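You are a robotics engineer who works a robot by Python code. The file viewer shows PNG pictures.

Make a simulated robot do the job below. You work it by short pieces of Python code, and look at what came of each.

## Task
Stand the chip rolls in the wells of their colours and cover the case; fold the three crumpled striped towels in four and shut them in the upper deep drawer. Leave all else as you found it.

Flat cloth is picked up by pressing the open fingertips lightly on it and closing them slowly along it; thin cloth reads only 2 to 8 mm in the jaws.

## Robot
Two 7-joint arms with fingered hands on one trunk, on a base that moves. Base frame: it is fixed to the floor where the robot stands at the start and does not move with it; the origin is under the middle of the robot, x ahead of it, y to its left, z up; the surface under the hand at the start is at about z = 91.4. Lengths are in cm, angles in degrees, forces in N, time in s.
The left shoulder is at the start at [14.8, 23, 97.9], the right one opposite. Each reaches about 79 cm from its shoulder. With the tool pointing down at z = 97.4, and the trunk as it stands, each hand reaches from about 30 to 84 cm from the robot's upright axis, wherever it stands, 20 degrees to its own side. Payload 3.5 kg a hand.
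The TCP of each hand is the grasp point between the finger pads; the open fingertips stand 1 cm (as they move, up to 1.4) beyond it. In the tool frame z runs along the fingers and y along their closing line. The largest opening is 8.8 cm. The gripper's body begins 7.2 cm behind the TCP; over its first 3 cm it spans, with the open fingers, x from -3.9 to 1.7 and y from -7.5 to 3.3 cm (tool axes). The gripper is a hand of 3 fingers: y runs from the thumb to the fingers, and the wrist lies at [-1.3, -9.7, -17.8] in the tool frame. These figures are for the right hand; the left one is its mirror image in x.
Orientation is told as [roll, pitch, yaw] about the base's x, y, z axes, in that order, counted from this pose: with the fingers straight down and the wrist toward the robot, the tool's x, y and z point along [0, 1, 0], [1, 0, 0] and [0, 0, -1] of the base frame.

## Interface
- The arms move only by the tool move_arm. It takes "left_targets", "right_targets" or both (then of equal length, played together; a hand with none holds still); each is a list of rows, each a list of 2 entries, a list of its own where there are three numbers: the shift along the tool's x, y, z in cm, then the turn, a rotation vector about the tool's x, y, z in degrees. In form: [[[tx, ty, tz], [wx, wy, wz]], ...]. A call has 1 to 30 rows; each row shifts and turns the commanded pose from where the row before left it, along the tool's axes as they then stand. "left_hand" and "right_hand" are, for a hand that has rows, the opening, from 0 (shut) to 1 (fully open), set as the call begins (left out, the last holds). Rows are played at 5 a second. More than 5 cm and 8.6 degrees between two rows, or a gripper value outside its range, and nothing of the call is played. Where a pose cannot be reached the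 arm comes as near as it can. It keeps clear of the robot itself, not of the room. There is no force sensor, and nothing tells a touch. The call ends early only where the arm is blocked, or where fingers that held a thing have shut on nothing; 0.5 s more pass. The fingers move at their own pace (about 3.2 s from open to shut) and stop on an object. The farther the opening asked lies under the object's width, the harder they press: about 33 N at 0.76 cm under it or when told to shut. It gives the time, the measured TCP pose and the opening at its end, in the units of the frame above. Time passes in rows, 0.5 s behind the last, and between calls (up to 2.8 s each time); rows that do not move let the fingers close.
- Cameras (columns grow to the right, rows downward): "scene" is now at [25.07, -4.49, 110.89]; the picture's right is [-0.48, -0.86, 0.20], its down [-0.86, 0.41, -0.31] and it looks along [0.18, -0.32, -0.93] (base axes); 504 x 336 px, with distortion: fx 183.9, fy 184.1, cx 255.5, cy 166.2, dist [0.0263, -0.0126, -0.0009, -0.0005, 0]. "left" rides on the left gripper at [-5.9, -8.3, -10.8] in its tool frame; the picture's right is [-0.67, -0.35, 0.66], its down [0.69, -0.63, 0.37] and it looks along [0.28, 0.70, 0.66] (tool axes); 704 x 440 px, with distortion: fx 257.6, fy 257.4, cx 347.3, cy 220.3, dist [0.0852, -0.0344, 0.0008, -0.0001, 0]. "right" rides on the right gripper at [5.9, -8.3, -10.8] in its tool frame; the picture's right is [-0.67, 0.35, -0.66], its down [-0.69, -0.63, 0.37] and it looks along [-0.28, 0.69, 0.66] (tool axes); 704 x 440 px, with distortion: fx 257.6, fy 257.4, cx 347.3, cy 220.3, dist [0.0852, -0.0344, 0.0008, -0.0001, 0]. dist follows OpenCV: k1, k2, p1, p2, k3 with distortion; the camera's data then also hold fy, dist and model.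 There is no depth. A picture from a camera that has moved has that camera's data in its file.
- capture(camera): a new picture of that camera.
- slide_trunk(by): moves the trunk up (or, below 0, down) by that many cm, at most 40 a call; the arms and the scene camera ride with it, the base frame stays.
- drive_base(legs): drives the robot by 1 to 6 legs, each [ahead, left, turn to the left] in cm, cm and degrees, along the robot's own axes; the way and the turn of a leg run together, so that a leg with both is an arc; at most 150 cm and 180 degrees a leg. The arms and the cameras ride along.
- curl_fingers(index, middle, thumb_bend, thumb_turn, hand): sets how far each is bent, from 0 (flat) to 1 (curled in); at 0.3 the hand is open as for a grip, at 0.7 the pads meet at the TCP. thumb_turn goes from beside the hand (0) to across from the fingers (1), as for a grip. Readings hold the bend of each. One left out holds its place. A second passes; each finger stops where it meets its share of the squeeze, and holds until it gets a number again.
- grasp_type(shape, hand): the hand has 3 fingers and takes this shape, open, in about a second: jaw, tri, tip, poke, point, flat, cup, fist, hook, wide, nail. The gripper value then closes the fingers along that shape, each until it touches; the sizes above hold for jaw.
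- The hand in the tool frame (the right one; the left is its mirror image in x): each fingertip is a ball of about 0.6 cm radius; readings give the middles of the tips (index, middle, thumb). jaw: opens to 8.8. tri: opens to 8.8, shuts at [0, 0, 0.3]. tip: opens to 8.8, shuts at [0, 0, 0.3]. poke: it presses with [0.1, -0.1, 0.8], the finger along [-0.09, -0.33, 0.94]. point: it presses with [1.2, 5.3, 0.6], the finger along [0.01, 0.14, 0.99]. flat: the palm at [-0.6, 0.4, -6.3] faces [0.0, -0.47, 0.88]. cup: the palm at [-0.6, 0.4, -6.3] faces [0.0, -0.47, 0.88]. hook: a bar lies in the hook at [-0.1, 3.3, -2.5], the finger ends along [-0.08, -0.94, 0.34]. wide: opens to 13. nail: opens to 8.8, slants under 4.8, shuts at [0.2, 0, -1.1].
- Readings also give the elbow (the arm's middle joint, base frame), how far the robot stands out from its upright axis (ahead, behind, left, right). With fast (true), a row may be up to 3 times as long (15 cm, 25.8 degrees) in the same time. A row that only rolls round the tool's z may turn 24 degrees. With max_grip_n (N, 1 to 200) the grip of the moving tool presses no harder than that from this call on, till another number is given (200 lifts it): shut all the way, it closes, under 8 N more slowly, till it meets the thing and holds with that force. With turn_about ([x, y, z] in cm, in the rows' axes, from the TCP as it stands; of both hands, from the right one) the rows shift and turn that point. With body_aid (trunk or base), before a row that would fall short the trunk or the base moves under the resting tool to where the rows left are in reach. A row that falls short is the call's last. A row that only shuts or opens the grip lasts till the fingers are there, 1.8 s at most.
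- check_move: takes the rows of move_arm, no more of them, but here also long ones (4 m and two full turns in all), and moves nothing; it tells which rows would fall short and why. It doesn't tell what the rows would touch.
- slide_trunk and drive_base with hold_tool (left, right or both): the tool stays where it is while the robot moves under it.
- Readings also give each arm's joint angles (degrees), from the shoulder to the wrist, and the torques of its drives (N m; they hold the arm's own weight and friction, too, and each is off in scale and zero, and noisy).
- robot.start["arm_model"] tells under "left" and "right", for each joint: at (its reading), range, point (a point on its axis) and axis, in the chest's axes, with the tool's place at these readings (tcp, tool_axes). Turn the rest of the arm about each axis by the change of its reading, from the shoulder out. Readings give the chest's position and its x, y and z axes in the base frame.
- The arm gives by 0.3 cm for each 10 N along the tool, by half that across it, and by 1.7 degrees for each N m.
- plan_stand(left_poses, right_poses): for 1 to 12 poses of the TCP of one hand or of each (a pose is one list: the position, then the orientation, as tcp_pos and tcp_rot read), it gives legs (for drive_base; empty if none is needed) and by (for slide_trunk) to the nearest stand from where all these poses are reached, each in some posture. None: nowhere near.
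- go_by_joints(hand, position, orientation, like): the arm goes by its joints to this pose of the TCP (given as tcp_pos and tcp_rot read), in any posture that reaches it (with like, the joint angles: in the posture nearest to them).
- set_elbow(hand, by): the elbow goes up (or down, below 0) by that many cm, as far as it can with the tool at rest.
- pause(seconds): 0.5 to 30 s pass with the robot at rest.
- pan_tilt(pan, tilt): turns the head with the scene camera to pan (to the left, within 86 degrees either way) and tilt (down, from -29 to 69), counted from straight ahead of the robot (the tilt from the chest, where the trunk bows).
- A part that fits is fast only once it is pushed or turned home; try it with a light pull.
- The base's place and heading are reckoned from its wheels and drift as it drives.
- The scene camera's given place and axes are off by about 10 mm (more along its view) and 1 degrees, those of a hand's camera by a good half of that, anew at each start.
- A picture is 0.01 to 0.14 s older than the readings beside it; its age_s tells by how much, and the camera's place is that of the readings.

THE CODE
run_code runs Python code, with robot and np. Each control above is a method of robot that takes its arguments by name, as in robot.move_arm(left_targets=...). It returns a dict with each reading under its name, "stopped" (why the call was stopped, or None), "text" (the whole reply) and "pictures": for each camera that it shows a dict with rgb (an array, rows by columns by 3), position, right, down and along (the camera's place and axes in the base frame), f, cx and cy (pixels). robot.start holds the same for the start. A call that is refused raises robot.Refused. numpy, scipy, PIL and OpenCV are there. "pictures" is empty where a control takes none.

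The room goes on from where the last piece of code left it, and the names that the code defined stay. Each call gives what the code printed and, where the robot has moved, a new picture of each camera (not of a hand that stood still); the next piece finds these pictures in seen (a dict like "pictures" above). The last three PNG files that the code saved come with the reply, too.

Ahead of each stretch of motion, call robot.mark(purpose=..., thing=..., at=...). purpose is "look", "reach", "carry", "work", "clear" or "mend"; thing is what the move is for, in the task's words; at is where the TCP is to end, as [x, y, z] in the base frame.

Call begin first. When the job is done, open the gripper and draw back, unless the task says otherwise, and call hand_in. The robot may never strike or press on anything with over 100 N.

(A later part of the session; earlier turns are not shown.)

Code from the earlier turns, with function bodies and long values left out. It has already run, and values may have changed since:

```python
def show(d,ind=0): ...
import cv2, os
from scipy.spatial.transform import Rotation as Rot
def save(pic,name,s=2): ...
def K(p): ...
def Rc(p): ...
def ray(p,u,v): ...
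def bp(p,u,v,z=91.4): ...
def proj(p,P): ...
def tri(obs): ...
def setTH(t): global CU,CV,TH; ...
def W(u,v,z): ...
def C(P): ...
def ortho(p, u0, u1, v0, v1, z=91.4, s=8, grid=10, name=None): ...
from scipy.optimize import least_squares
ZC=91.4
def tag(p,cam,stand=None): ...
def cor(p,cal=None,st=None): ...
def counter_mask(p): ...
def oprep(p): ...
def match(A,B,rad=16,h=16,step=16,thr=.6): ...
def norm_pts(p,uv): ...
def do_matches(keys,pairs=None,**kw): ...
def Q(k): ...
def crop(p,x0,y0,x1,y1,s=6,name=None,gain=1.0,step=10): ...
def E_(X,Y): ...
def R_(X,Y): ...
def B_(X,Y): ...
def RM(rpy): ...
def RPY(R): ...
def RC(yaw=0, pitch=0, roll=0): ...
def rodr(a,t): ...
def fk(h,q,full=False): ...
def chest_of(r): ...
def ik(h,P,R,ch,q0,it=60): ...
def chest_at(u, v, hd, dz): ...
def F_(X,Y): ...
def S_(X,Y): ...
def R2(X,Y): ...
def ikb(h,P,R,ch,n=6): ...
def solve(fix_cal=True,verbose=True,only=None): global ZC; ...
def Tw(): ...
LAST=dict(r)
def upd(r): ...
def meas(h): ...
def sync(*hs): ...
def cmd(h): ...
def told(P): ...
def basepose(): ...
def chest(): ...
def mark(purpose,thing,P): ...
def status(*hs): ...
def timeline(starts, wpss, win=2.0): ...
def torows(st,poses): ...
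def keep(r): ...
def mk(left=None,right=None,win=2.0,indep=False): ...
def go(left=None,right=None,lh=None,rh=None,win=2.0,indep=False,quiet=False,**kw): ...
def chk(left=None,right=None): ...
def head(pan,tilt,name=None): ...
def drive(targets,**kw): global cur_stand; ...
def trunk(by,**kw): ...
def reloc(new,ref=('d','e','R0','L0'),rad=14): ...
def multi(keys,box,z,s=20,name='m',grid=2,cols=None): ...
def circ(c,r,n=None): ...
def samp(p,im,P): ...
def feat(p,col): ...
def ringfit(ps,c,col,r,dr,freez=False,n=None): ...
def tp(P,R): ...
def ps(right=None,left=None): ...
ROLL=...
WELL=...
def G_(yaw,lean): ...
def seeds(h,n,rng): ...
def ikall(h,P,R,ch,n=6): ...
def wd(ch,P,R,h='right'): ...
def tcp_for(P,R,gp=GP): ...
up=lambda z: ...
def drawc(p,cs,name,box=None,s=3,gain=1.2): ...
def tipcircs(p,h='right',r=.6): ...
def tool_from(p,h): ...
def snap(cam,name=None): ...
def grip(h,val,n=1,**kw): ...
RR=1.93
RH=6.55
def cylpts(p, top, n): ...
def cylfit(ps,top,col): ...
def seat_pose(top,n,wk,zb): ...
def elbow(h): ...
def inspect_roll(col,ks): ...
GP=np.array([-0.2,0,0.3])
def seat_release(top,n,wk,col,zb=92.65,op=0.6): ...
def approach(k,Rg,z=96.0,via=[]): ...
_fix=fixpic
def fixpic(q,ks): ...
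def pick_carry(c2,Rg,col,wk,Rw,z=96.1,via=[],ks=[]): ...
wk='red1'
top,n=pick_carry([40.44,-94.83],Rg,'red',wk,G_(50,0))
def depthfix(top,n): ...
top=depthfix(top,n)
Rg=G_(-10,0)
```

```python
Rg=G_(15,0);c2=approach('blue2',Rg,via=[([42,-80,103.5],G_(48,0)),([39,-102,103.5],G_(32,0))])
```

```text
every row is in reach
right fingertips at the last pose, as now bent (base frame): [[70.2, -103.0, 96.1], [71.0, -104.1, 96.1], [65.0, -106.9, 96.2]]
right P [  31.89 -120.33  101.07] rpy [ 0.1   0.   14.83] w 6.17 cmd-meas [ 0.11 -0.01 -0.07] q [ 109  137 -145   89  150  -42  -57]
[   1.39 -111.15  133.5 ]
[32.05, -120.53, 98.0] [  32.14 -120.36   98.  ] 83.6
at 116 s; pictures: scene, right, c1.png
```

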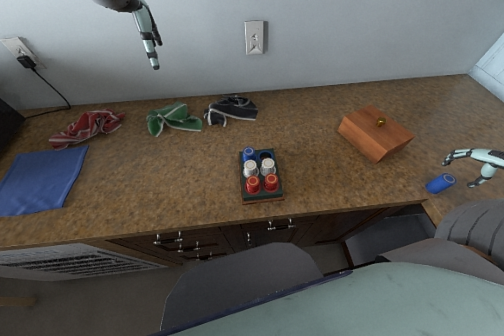

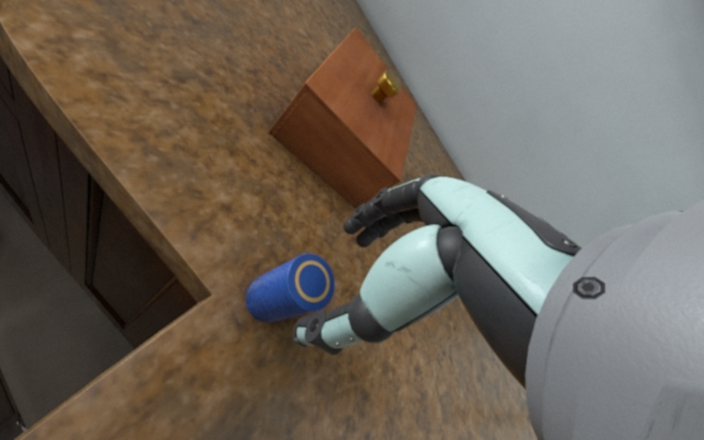

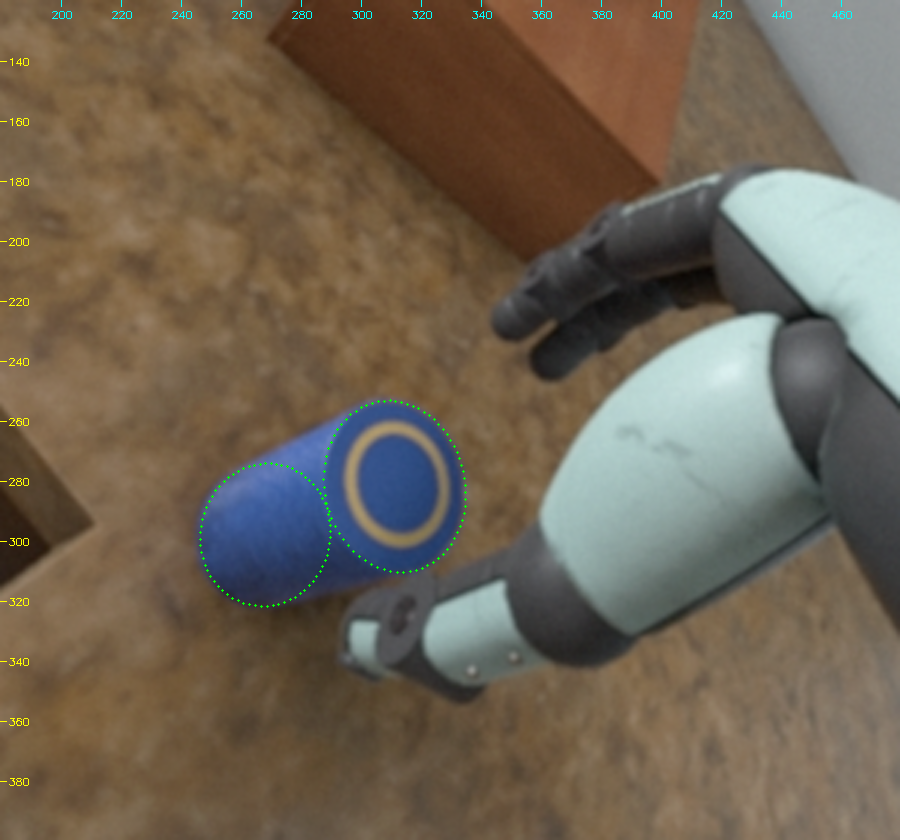

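```python
snap('right','R8');snap('scene','j')
wk='blue2';top,n=pick_carry([32.12,-120.4],Rg,'blue',wk,G_(43,0),via=[([39,-102,106],G_(28,0))])
top=depthfix(top,n)
```

```text
right hand would fall short: row 1 (row 1: joint 3, 5 at its end (1 is at the shoulder); short by 3.7 cm and 0.0 degrees; another posture of the arm reaches the last pose; with body_aid the robot looks for a place from which the rows are in reach)
right fingertips at the last pose, as now bent (base frame): [[68.6, -46.3, 97.4], [69.9, -47.0, 97.5], [65.4, -53.1, 97.5]]
Traceback (most recent call last):
  File "code44", line 3, in <module>
    wk='blue2';top,n=pick_carry([32.12,-120.4],Rg,'blue',wk,G_(43,0),via=[([39,-102,106],G_(28,0))])
                     ~~~~~~~~~~^^^^^^^^^^^^^^^^^^^^^^^^^^^^^^^^^^^^^^^^^^^^^^^^^^^^^^^^^^^^^^^^^^^^^
  File "code41", line 8, in pick_carry
    t=chk(right=[(Pg,Rg)]+path+[(Pw,Rw)]);assert 'every row is in reach' in t
                                                 ^^^^^^^^^^^^^^^^^^^^^^^^^^^^
AssertionError
at 116 s; pictures: scene
```

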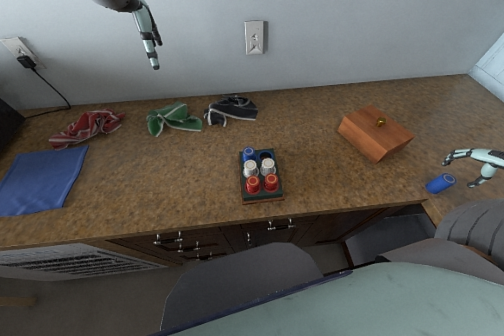

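```python
for y in [-30,-15,0,15,30]:
    Rg=G_(y,0);Pg=tcp_for([32.12,-120.4,96.1],Rg,GP)
    print(y,end=' ');t=robot.check_move(right_targets=torows(cmd('right'),[(Pg+up(3.5),Rg),(Pg,Rg)]))['text'];print(t.split('\n')[0][:200])
Rg=G_(15,0);Pg=tcp_for([32.12,-120.4,96.1],Rg,GP)
print([q.round() for q in ikall('right',Pg,Rg,chest(),10)])
```

```text
-30 every row is in reach
-15 every row is in reach
0 right hand would fall short: row 2 (row 2: joint 3, 5 at its end (1 is at the shoulder); short by 2.1 cm and 0.0 degrees; another posture of the arm reaches the last pose; with body_aid the robot look
15 right hand would fall short: row 2 (row 2: joint 3, 5 at its end (1 is at the shoulder); short by 3.7 cm and 0.0 degrees; another posture of the arm reaches the last pose; with body_aid the robot look
30 right hand would fall short: row 1, 2 (row 1: joint 2, 3 at its end (1 is at the shoulder); short by 0.4 cm and 4.0 degrees; another posture of the arm reaches the last pose; with body_aid the robot l
[array([ -2., 112., -70.,  88.,  33.,  37.,  43.]), array([  23.,   27.,   94.,   88.,   83., -155.,  -19.]), array([ 24., 112., -95.,  88.,  30.,  37.,  45.]), array([  24.,   27.,   94.,   88.,   82., -156.,  -19.]), array([  22.,   27.,   93.,   88.,   83., -154.,  -19.]), array([  11.,   27.,   82.,   88.,   89., -142.,  -17.])]
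at 116 s; pictures: scene
```

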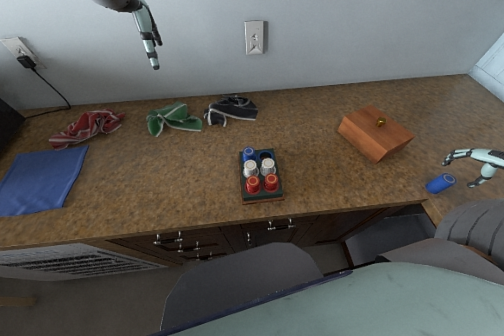

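```python
Rg=G_(-20,0);Rw=G_(43,0);z=96.1
Pg=tcp_for([32.12,-120.4,z],Rg,GP);Pw=tcp_for(WELL[wk][:2]+[z+1.2],Rw,GP)
pre=[(Pg+up(3),Rg,2),(Pg,Rg,2)]
path=[(Pg+up(9.5),Rg,3.5),([42,-100,106],G_(5,0)),(Pw+up(8.3),Rw),(Pw+up(4.2),Rw,2)]
t=chk(right=pre+path+[(Pw,Rw)]);assert 'every row is in reach' in t
go(right=pre);grip('right',0,max_grip_n=14)
mark('carry','blue chip roll',Pw)
go(right=path);print(elbow('right'),LAST['right_fingertips'])
top,n=inspect_roll('blue',[]);top=depthfix(top,n)
```

```text
right hand would fall short: row 5, 6, 7 (row 5: joint 2, 5 at its end (1 is at the shoulder); short by 20.3 cm and 23.0 degrees; another posture of the arm reaches the last pose; with body_aid the robot looks for a place from which the rows are in reach)
right fingertips at the last pose, as now bent (base frame): [[68.7, -46.3, 97.4], [69.9, -47.0, 97.5], [65.4, -53.1, 97.5]]
Traceback (most recent call last):
  File "code46", line 6, in <module>
    t=chk(right=pre+path+[(Pw,Rw)]);assert 'every row is in reach' in t
                                           ^^^^^^^^^^^^^^^^^^^^^^^^^^^^
AssertionError
at 116 s; pictures: scene
```

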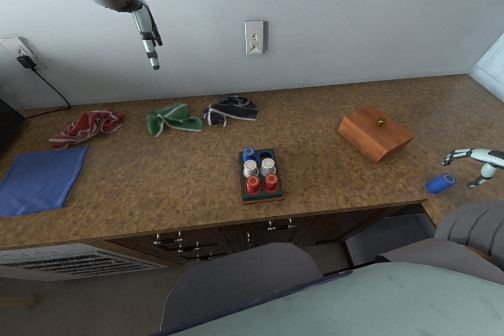

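```python
def ck(h,wps):
    ps=[];R=cmd(h)[1]
    for x in wps: R=R if x[1] is None else x[1];ps.append((np.array(x[0],float),R))
    return robot.check_move(**{h+'_targets':torows(cmd(h),ps)})['text'].split('\n')[0][:170]
for wy in [43,-40]:
  Rw=G_(wy,0);Pw=tcp_for(WELL[wk][:2]+[z+1.2],Rw,GP)
  for via in [[([39,-102,106],G_(32,0))],[([48,-105,108],G_(-10,0))],[([50,-100,108],G_(-20,0)),([54,-80,106],G_(0,0))],[([42,-100,106],G_(-25,0)),([48,-80,106],G_(-15,0))]]:
    path=[(Pg+up(9.5),Rg,3.5)]+via+[(Pw+up(8.3),Rw),(Pw+up(4.2),Rw,2)]
    print(wy,[v[0] for v in via],ck('right',pre+path+[(Pw,Rw)]))
```

```text
43 [[39, -102, 106]] every row is in reach
43 [[48, -105, 108]] right hand would fall short: row 5, 6, 7 (row 5: joint 2, 5 at its end (1 is at the shoulder); short by 28.4 cm and 39.0 degrees; another posture of the arm reaches the l
43 [[50, -100, 108], [54, -80, 106]] right hand would fall short: row 4, 5, 6, 7, 8 (row 4: joint 2, 5 at its end (1 is at the shoulder); short by 8.8 cm and 0.0 degrees; another posture of the arm reaches t
43 [[42, -100, 106], [48, -80, 106]] right hand would fall short: row 4, 5, 6, 7, 8 (row 4: joint 2, 5 at its end (1 is at the shoulder); short by 6.3 cm and 2.0 degrees; another posture of the arm reaches t
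-40 [[39, -102, 106]] every row is in reach
-40 [[48, -105, 108]] right hand would fall short: row 5, 6, 7 (row 5: joint 2, 5 at its end (1 is at the shoulder); short by 36.1 cm and 29.0 degrees; another posture of the arm reaches the l
-40 [[50, -100, 108], [54, -80, 106]] right hand would fall short: row 4, 5, 6, 7, 8 (row 4: joint 2, 5 at its end (1 is at the shoulder); short by 8.8 cm and 0.0 degrees; another posture of the arm reaches t
-40 [[42, -100, 106], [48, -80, 106]] right hand would fall short: row 4, 5, 6, 7, 8 (row 4: joint 2, 5 at its end (1 is at the shoulder); short by 6.3 cm and 2.0 degrees; another posture of the arm reaches t
at 116 s; pictures: scene
```

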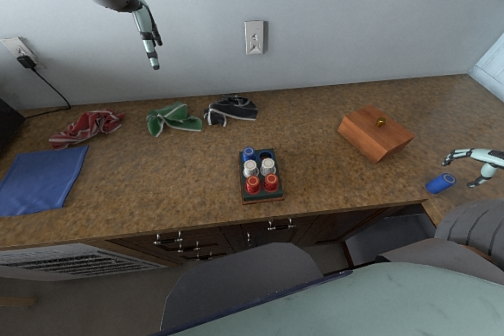

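```python
def exact(left=None,right=None,win=2.0,indep=False):
    hs,tl=mk(left,right,win,indep);n=len(tl[0]);ix=np.unique(np.linspace(0,n-1,min(n,30)).round().astype(int))
    t=robot.check_move(**{h+'_targets':torows(cmd(h),[t_[i] for i in ix]) for h,t_ in zip(hs,tl)})['text']
    ok='every row is in reach' in t
    if not ok: print('\n'.join(l[:260] for l in t.split('\n') if 'fingertips at' not in l))
    return ok
def sgo(left=None,right=None,win=2.0,indep=False,**kw):
    if not exact(left,right,win,indep): raise RuntimeError('dry run fell short; nothing played')
    return go(left=left,right=right,win=win,indep=indep,**kw)
Rw=G_(43,0);Pw=tcp_for(WELL[wk][:2]+[z+1.2],Rw,GP)
path=[(Pg+up(9.5),Rg,3.5),([39,-102,106],G_(32,0)),(Pw+up(8.3),Rw),(Pw+up(4.2),Rw,2)]
assert exact(right=pre+path)
sgo(right=pre);grip('right',0,max_grip_n=14)
mark('carry','blue chip roll',Pw)
sgo(right=path);print(elbow('right'),LAST['right_fingertips'])
top,n=inspect_roll('blue',[]);top=depthfix(top,n)
```

```text
right P [  32.04 -120.23   96.51] rpy [ -0.1   -0.2  -20.17] w 6.17 cmd-meas [ 0.15  0.02 -0.11] q [  72  120 -135  103  129   10  -19]
right w 3.26 [[0.5, 2.14, 0.36], [-0.83, 2.15, 0.4], [0.05, -2.46, 0.27]] t 120.0
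right P [ 48.45 -67.52 101.92] rpy [ 0.1  -0.2  42.73] w 2.86 cmd-meas [-0.06  0.03 -0.12] q [ 62  65 -74 118  66 -57  60]
[  32.24 -101.29  126.5 ] [[0.64, 1.88, 0.29], [-0.99, 2.05, 0.35], [0.15, -2.29, 0.31]]
top [ 48.07 -67.68 103.55] n [-0.06  0.03  1.  ] bottom [ 48.44 -67.87  97.01] in tool [ 0.08 -0.36 -1.75]
y fit -0.3701413168462849 y tips -0.11250000000000004 shift 0.49705816406940967
[ 48.33 -67.65 103.24] [ 48.7  -67.84  96.71]
at 125 s; pictures: scene, right, c1.png, c2.png
```

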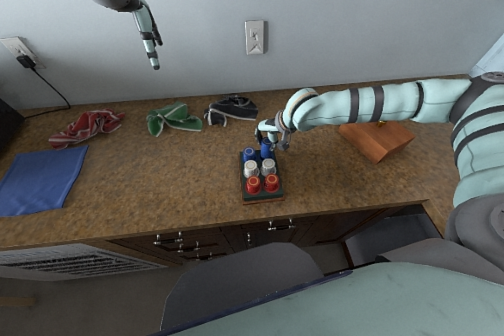

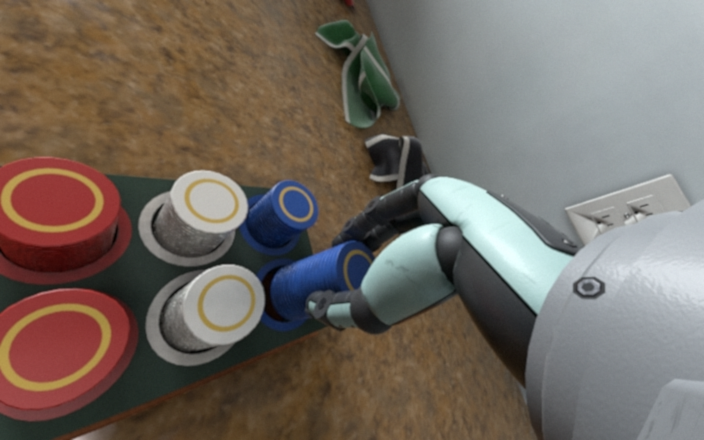

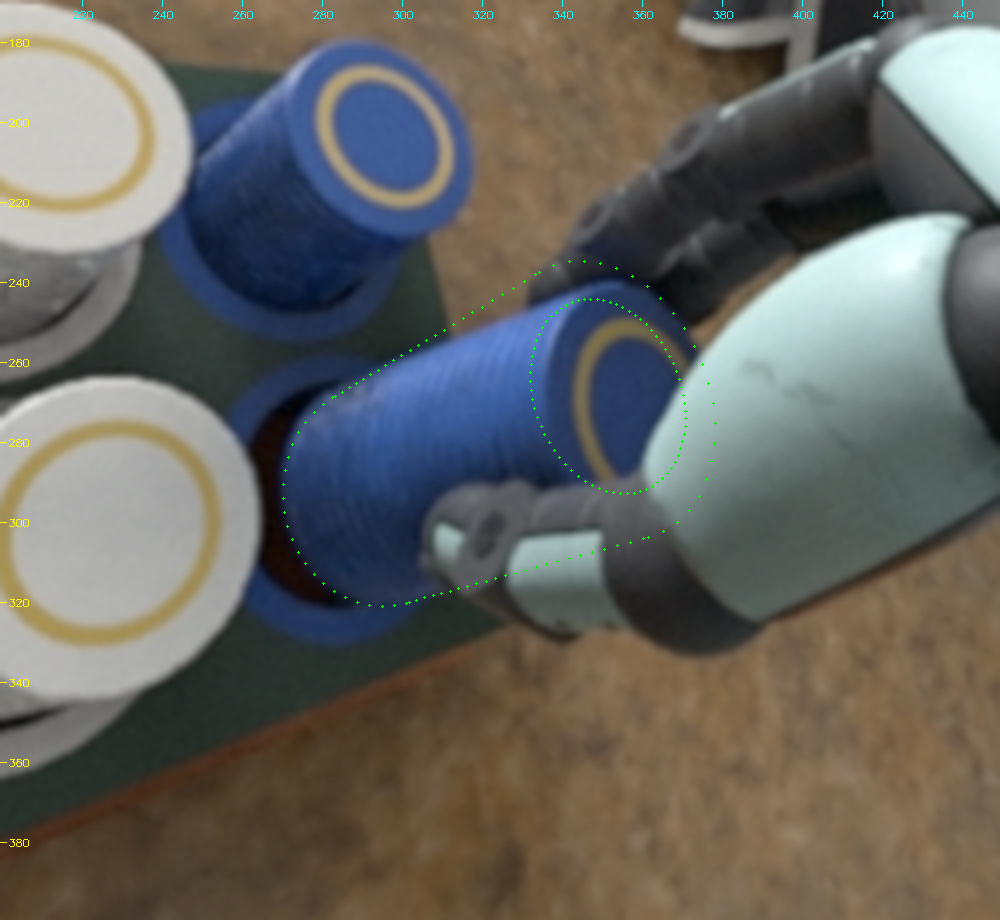

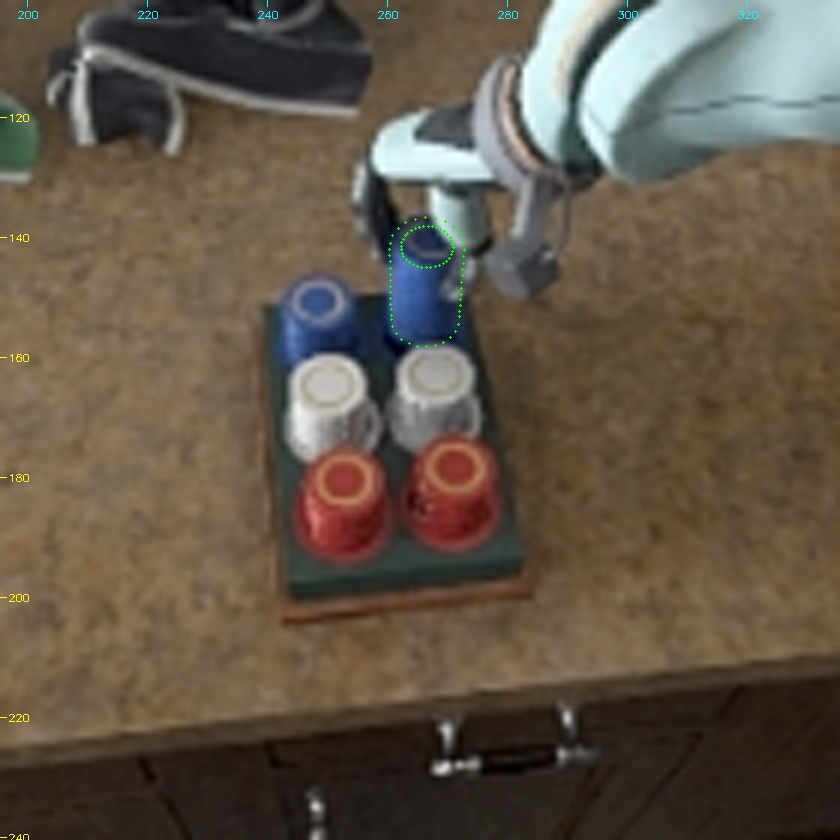

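```python
p=snap('right');hs=snap('scene');P,R=meas('right');ft=np.array(LAST['right_fingertips']);yc=((ft[0,1]+ft[1,1])/2+0.1+ft[2,1])/2
px=lambda L:np.array(L,float)/4-.5+[200,170]
ringp=px([(580,400),(590,352),(625,327),(660,337),(688,368),(592,455),(608,480)])
outp=px([(610,281),(650,290),(685,330),(540,304),(450,344),(380,375),(330,399),(298,428),(282,485),(297,555),(335,595),(375,607),(415,597)])
def dens(pts,k=8):
    return np.concatenate([pts[:-1]+(pts[1:]-pts[:-1])*t for t in np.linspace(0,1,k)])
def resid(x):
    n=np.array([x[3],x[4],1]);n/=np.linalg.norm(n);top=x[:3]
    hull=lambda P_:cv2.convexHull((proj(p,P_)*100).astype(np.float32))
    h1=hull(circ(top,1.35,n));h2=hull(np.r_[circ(top,RR,n),circ(top-n*RH,RR,n)])
    r1=[cv2.pointPolygonTest(h1,(float(a*100),float(b*100)),True)/100 for a,b in ringp];r2=[cv2.pointPolygonTest(h2,(float(a*100),float(b*100)),True)/100 for a,b in outp]
    return np.r_[r1,r2,((R.T@(top-n*1.9-P))[1]-yc)/.08]
s=least_squares(resid,np.r_[P+up(1.5),0,0],diff_step=None,x_scale=[1,1,1,.2,.2],jac=lambda x:np.array([(resid(x+d)-resid(x-d))/.02 for d in np.eye(5)*.01]).T)
top=s.x[:3];n=np.array([s.x[3],s.x[4],1]);n/=np.linalg.norm(n);print(top,n,top-n*RH,R.T@(top-P),s.fun.round(1),WELL[wk])
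drawc(p,[cylpts(p,top,n)[:,:3],circ(top,1.35,n),circ(WELL[wk],2.1)],'c1',(200,170,450,400),s=4)
x,y=proj(hs,top)[0].astype(int);drawc(hs,[cylpts(hs,top,n)[::3,:3]],'c2',(x-40,y-20,x+40,y+50),s=10)
```

```text
[ 48.89 -68.02 103.29] [ 0.07 -0.03  1.  ] [ 48.41 -67.81  96.76] [-0.51 -0.03 -1.35] [ 0.2  0.8  1.4  0.4 -0.3 -0.3 -0.  -0.8 -0.7  0.9 -1.4 -0.5  0.1  0.7 -0.1  0.1  0.  -0.  -0.4  0.6  0.1] [48.52729227809586, -67.636618332637, 95.43]
at 125 s; pictures: c1.png, c2.png
```

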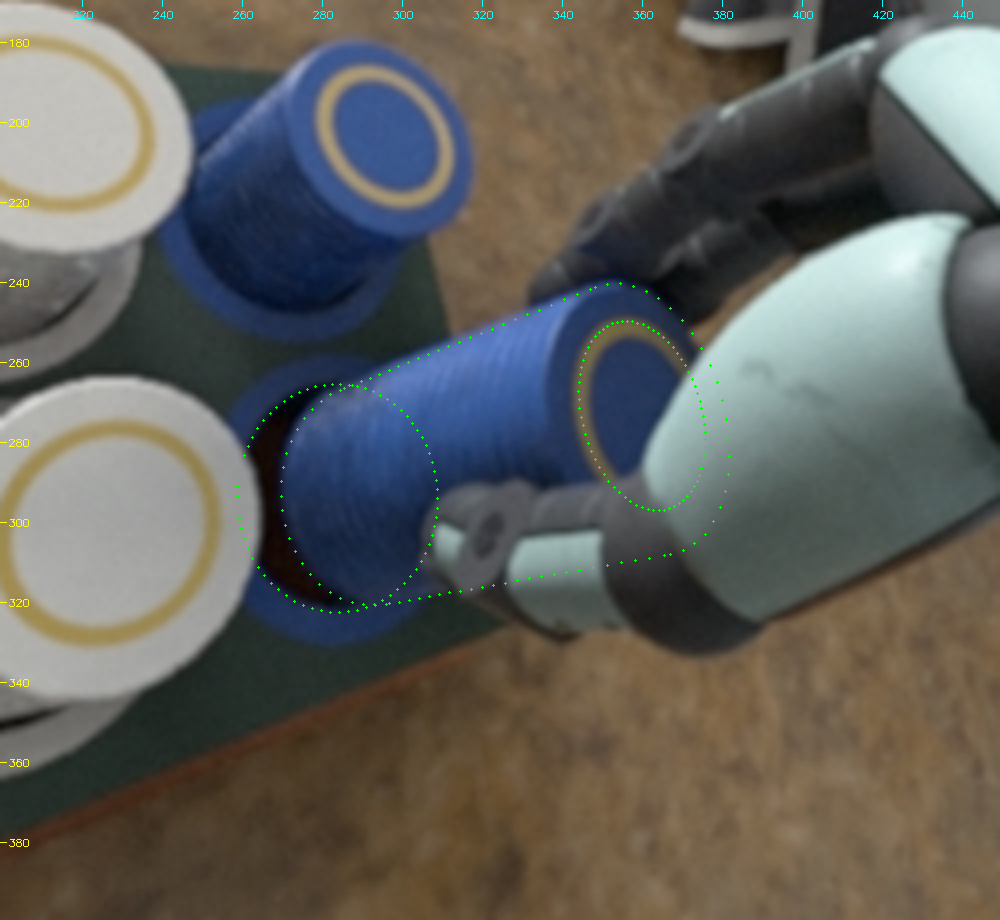

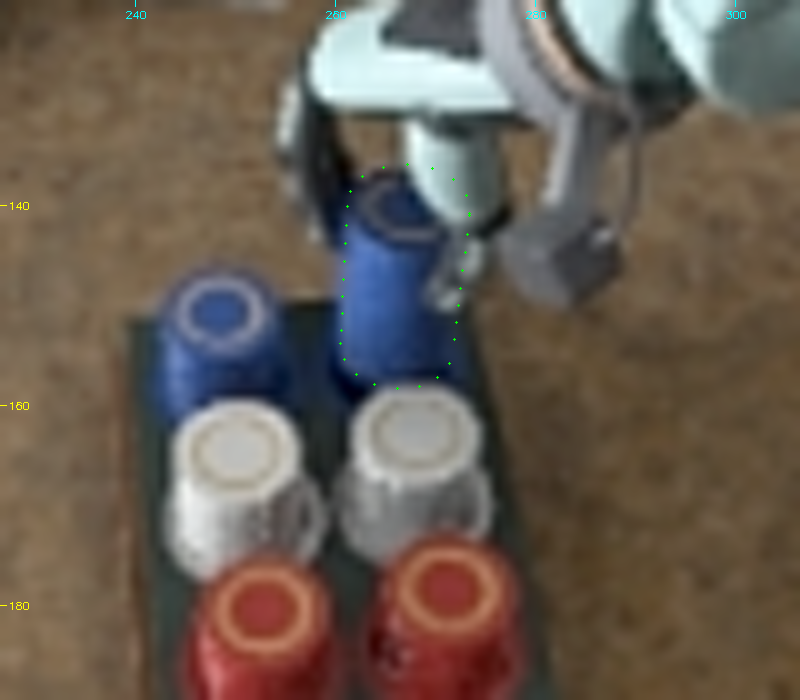

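```python
A=seat_pose(top,n,wk,95.9);B=seat_pose(top,n,wk,92.6)
r=go(right=[(A[0],A[1],1.0,1.2),(B[0],B[1],1.2)],win=1)
p=snap('right','R9');crop(p,200,170,450,400,s=3,name='c2')
print(ringfit([p],WELL[wk][:2]+[99.15],'tanblue',1.35,.38))
assert np.linalg.norm(cmd('right')[0]-meas('right')[0])<.5
mark('clear','blue chip roll',cmd('right')[0]+up(7));grip('right',0.6)
crop(Q('R8'),255,10,435,220,s=5,name='c1')
crop(Q('R2'),270,320,430,440,s=6,name='c3')
```

```text
right P [ 48.14 -67.26  97.86] rpy [-4.1  -1.8  42.73] w 2.93 cmd-meas [ 0.    0.11 -0.25] q [ 57  61 -74 117  53 -58  65]
(array([ 48.67, -67.74,  99.15]), np.float64(38.5))
right w 5.32 [[0.54, 3.17, 0.29], [-0.97, 3.23, 0.29], [0.02, -3.37, 0.26]] t 128.0
at 128 s; pictures: scene, right, c2.png, c1.png, c3.png
```

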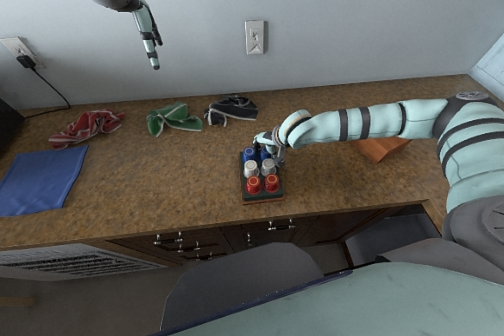

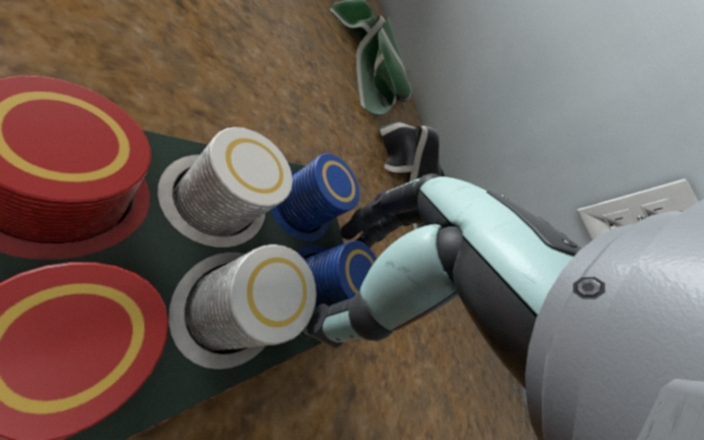

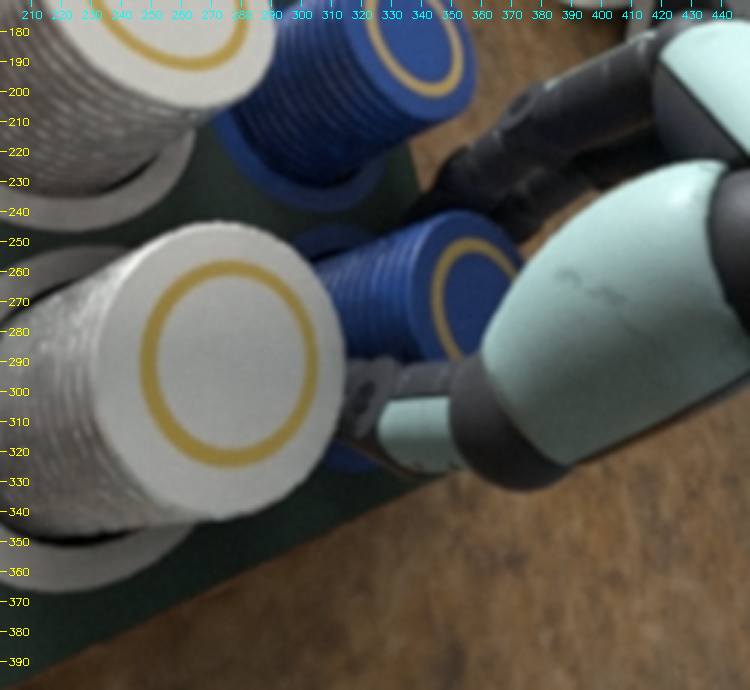

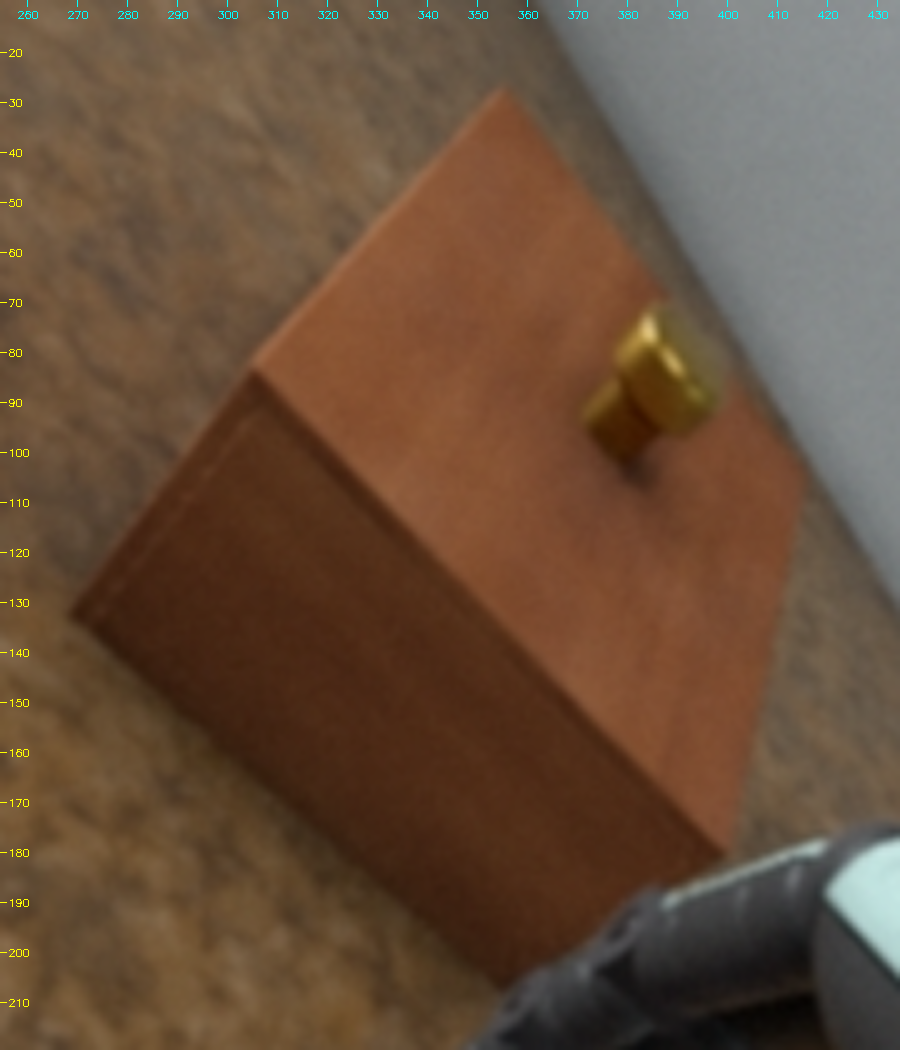

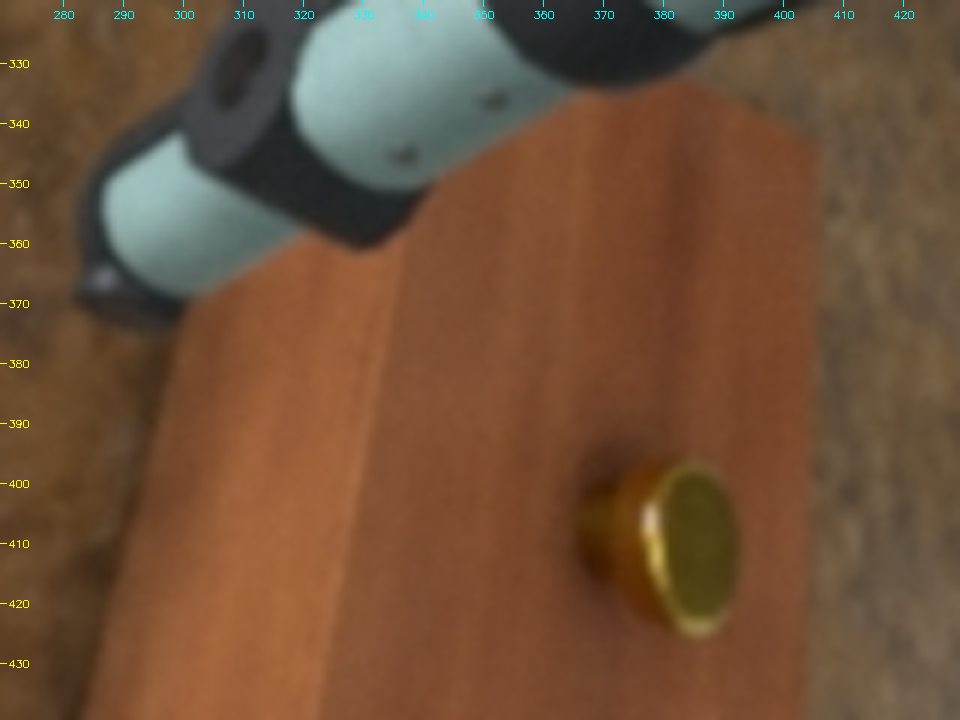

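```python
def boxpts(x,z0):
    cu,cv,yaw,L,Wd,H=x;Rz=Rot.from_euler('z',yaw,degrees=True).as_matrix()
    c=np.array([[1,1],[-1,1],[-1,-1],[1,-1]])*[L/2,Wd/2];b=np.c_[c,np.zeros(4)]@Rz.T+[cu,cv,z0];return np.r_[b+[0,0,H],b]
def edges(V,which=None,n=20):
    E=[(0,1),(1,2),(2,3),(3,0),(4,5),(5,6),(6,7),(7,4),(0,4),(1,5),(2,6),(3,7)]
    return [V[a]+(V[b]-V[a])*np.linspace(0,1,n)[:,None] for i,(a,b) in enumerate(E) if which is None or i in which]
R8=Q('R8');R2q=Q('R2')
obs=[(R8,0,503,86),(R8,1,253,367),(R8,2,727,855),(R8,3,809,478),(R8,5,68,617)]
obs=[(p,i,255+x/5-.5,10+y/5-.5) for p,i,x,y in obs]+[(R2q,3,270+818/6-.5,320+148/6-.5)]
s=least_squares(lambda x:np.concatenate([proj(p,boxpts(x,ZC)[i])[0]-[a,b] for p,i,a,b in obs]),[55,-109,20,19.5,13.8,7.5]);LID=s.x;print(LID,s.fun.round(1))
print('knob',tri([(R8,255+693/5-.5,10+357/5-.5),(R2q,270+695/6-.5,320+545/6-.5)]))
drawc(Q('R1'),edges(boxpts(LID,ZC)),'c1',(220,270,340,400),s=7)
drawc(Q('R7'),edges(boxpts(LID,ZC),n=40),'c2',(320,280,560,440),s=4)
wc=np.mean([WELL[k] for k in WELL],0);wv=np.array(WELL['blue1'])+WELL['blue2']-np.array(WELL['red1'])-WELL['red2'];wyaw=np.degrees(np.arctan2(wv[1],wv[0]));print(wc,wyaw)
BLK=np.array([wc[0],wc[1],wyaw,17.9,12.2,3.0]);PLT=np.array([wc[0],wc[1],wyaw,19.5,13.9,1.0])
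drawc(Q('R4'),edges(boxpts(BLK,92.43))+edges(boxpts(PLT,91.43)),'c3',(70,90,420,420),s=3)
```

```text
[  54.67 -109.18   22.46   19.19   13.65    7.59] [ 0.1  0.3  0.1  0.   0.3  0.4 -0.3 -0.5 -0.1 -0.4  0.   0.1]
knob (array([  54.76, -109.21,  101.8 ]), [0.044576581670114586, 0.044576581670103047])
[ 42.87 -64.88  95.43] 0.6825863178446601
at 128 s; pictures: c1.png, c2.png, c3.png
```

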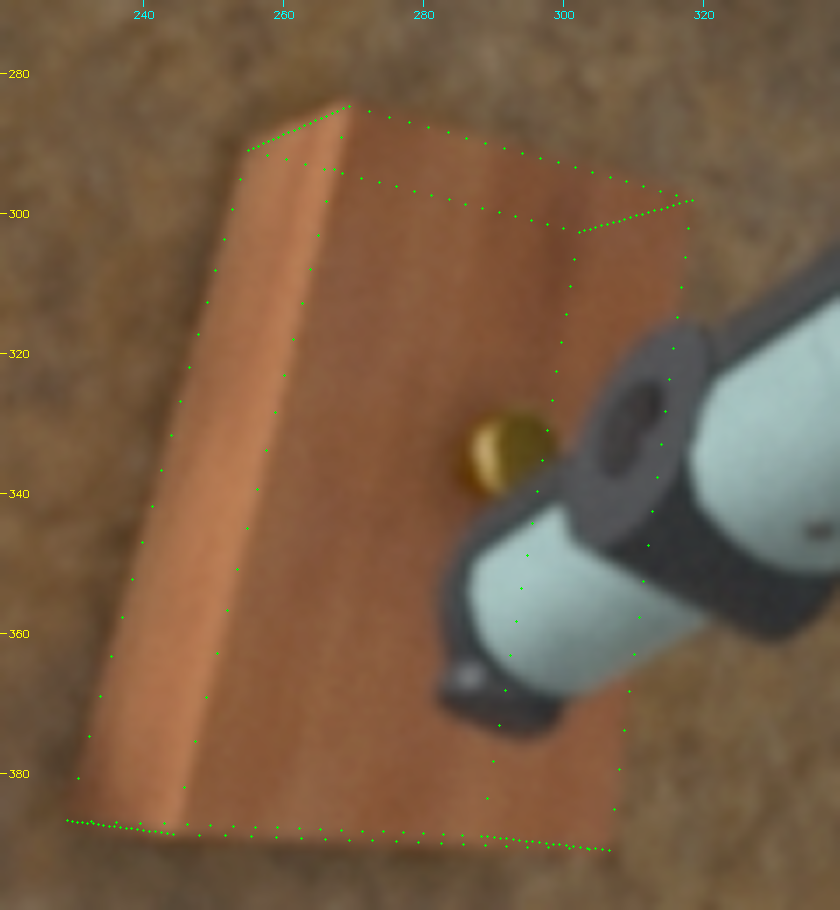

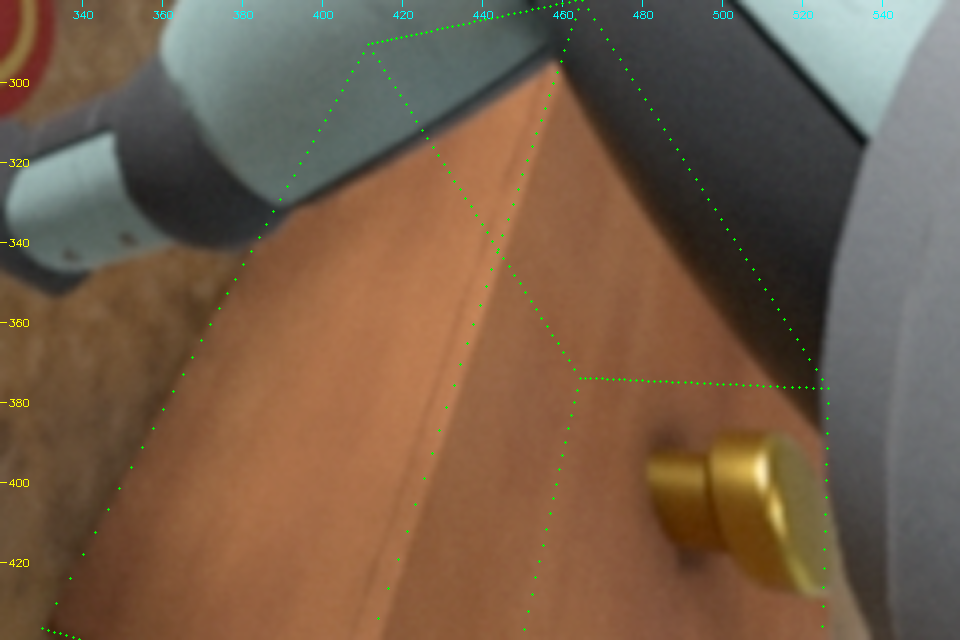

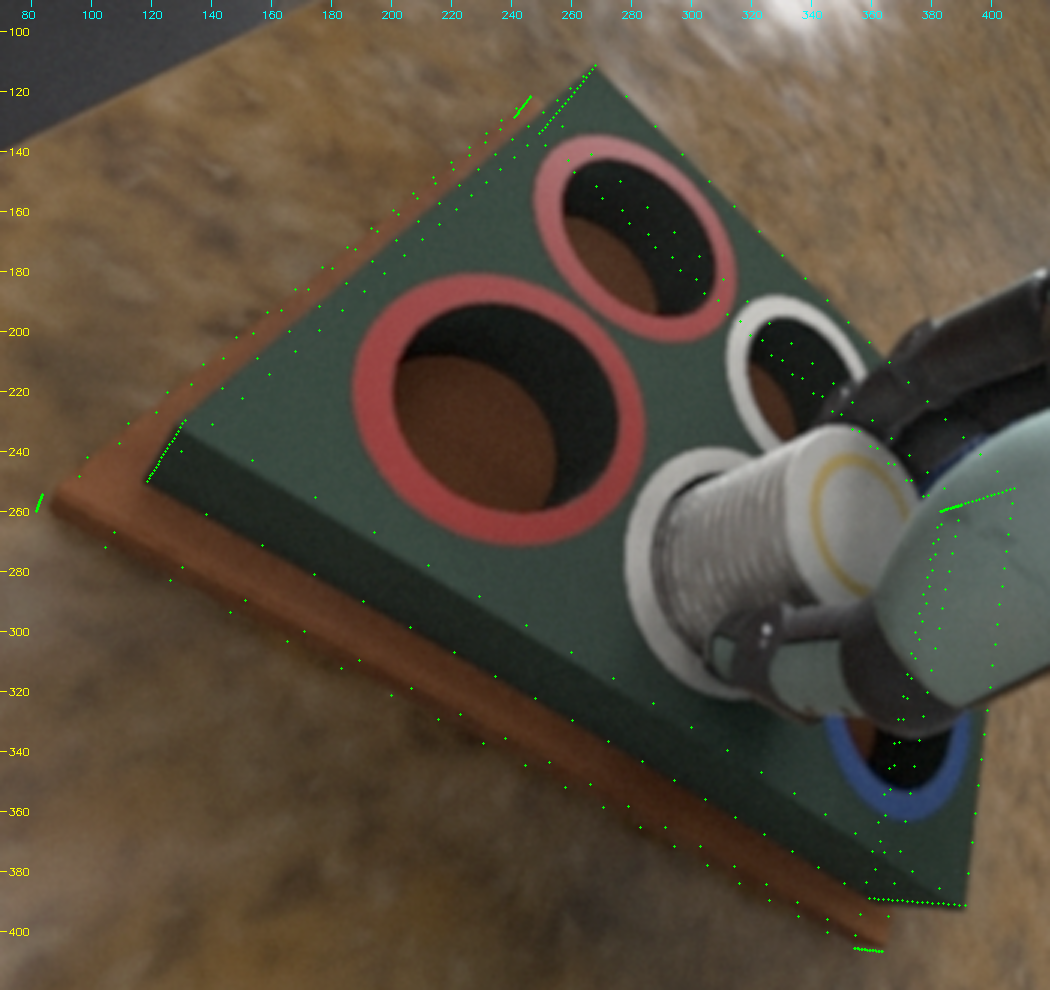

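```python
KN=np.array([54.72,-109.2,100.05]);P0,R0_=cmd('right');GP=np.array([-0.15,0,0.3])
for yaw in [45,35,25,55]:
    Rg=G_(yaw,0);Pg=tcp_for(KN,Rg,GP);Rw=G_(yaw-21.8,0);Pw=tcp_for([wc[0],wc[1],101.0],Rw,GP)
    path=[(P0+up(6.5),R0_,3),(Pg+up(5.5)+[-1,4,0],Rg),(Pg+up(4),Rg,3)]
    t=ck('right',path+[(Pg,Rg),(Pg+up(10),Rg),(Pw+up(9),Rw),(Pw,Rw)]);print(yaw,t)
    if 'every' in t:break
else: raise RuntimeError
mark('reach','lid of the case',Pg)
sgo(right=path);print(elbow('right'))
p=snap('right','R10');snap('scene','k')
drawc(p,edges(boxpts(LID,ZC),n=40)+[circ([KN[0],KN[1],101.8],1.1)],'c1',(100,60,560,440),s=2)
```

```text
45 every row is in reach
right P [  54.49 -109.2   104.46] rpy [ 0.    0.   44.83] w 5.35 cmd-meas [ 0.12  0.11 -0.11] q [ 42  90 -60  64 157 -63 -54]
[  21.46 -109.88  130.6 ]
at 132 s; pictures: scene, right, c1.png
```

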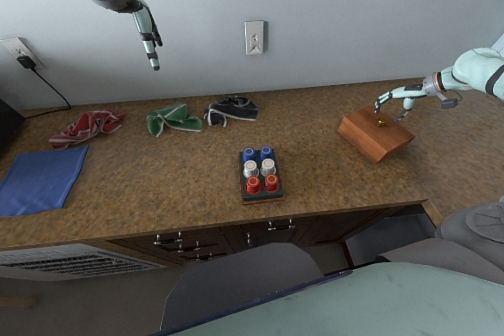

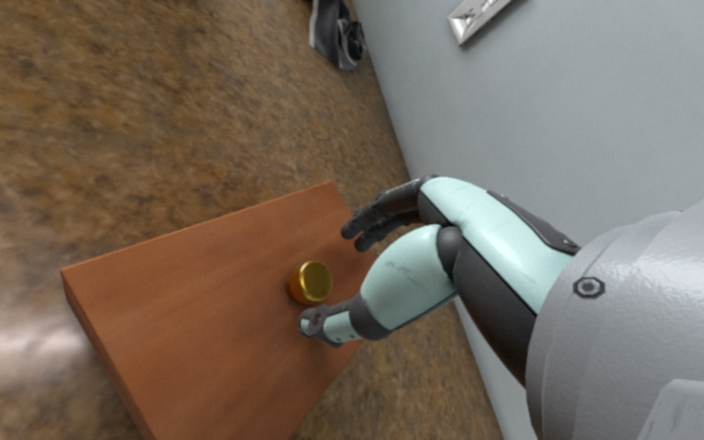

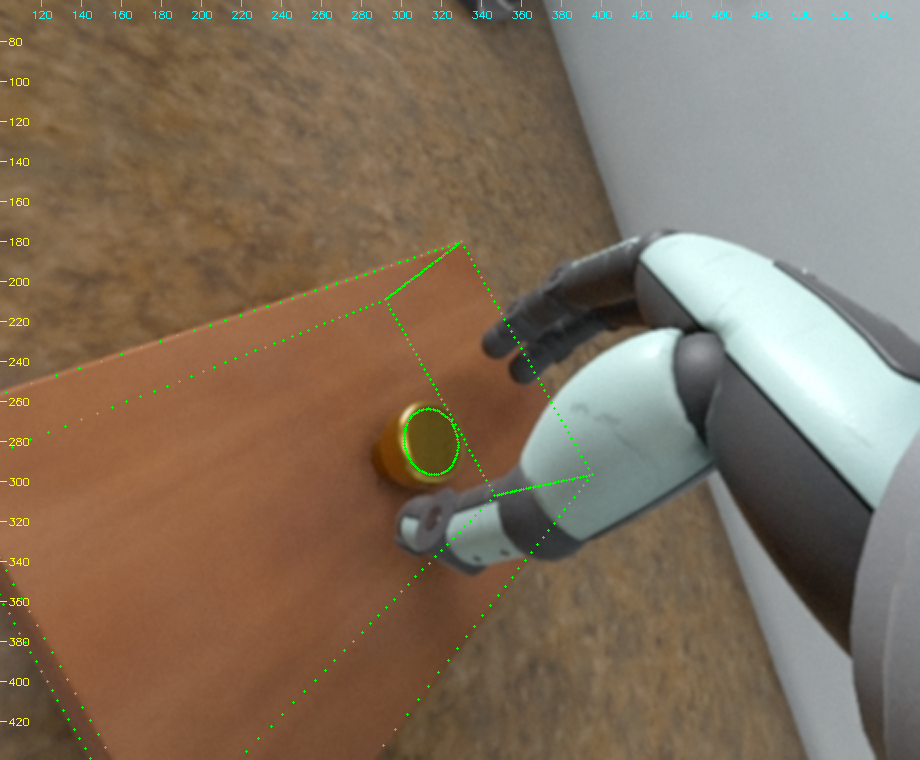

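```python
Pg=tcp_for([54.76,-109.18,100.0],Rg,GP)
sgo(right=[(Pg,Rg,2)]);grip('right',0,max_grip_n=18)
p=snap('right');drawc(p,edges(boxpts(LID,ZC),[0,1,2,3],n=40),'c2',(0,100,500,440),s=2)
print(LAST['right_grip_width'])
assert 0.6<LAST['right_grip_width']<2.8
mark('carry','lid of the case',Pw)
sgo(right=[(Pg+up(3),Rg,2),(Pg+up(9.8),Rg,3.5),(Pw+up(8.8),Rw,3.8)])
print(LAST['right_fingertips'])
p=snap('right','R11');hs=snap('scene','l')
dz=cmd('right')[0][2]-Pg[2];L2=np.array([wc[0],wc[1],0.68,*LID[3:]])
drawc(p,edges(boxpts(L2,ZC+dz),[0,1,2,3,5,9,10],n=40),'c1',(0,100,500,440),s=2)
drawc(hs,edges(boxpts(L2,ZC+dz),n=10),'c3',(200,100,330,230),s=7)
```

```text
right P [  54.58 -109.22  100.43] rpy [ 0.    0.   44.83] w 5.35 cmd-meas [ 0.07  0.14 -0.13] q [ 32  84 -47  60 150 -64 -53]
right w 1.5 [[0.51, 1.16, 0.35], [-0.9, 1.02, 0.27], [0.13, -1.26, 0.2]] t 135.8
1.5
right P [ 42.9  -64.8  110.28] rpy [ 0.   -0.3  22.93] w 1.48 cmd-meas [-0.09  0.05 -0.18] q [  66   59  -61  134   80 -100  105]
[[0.52, 1.16, 0.25], [-0.87, 1.19, 0.35], [0.11, -1.18, 0.1]]
at 141 s; pictures: scene, right, c2.png, c1.png, c3.png
```

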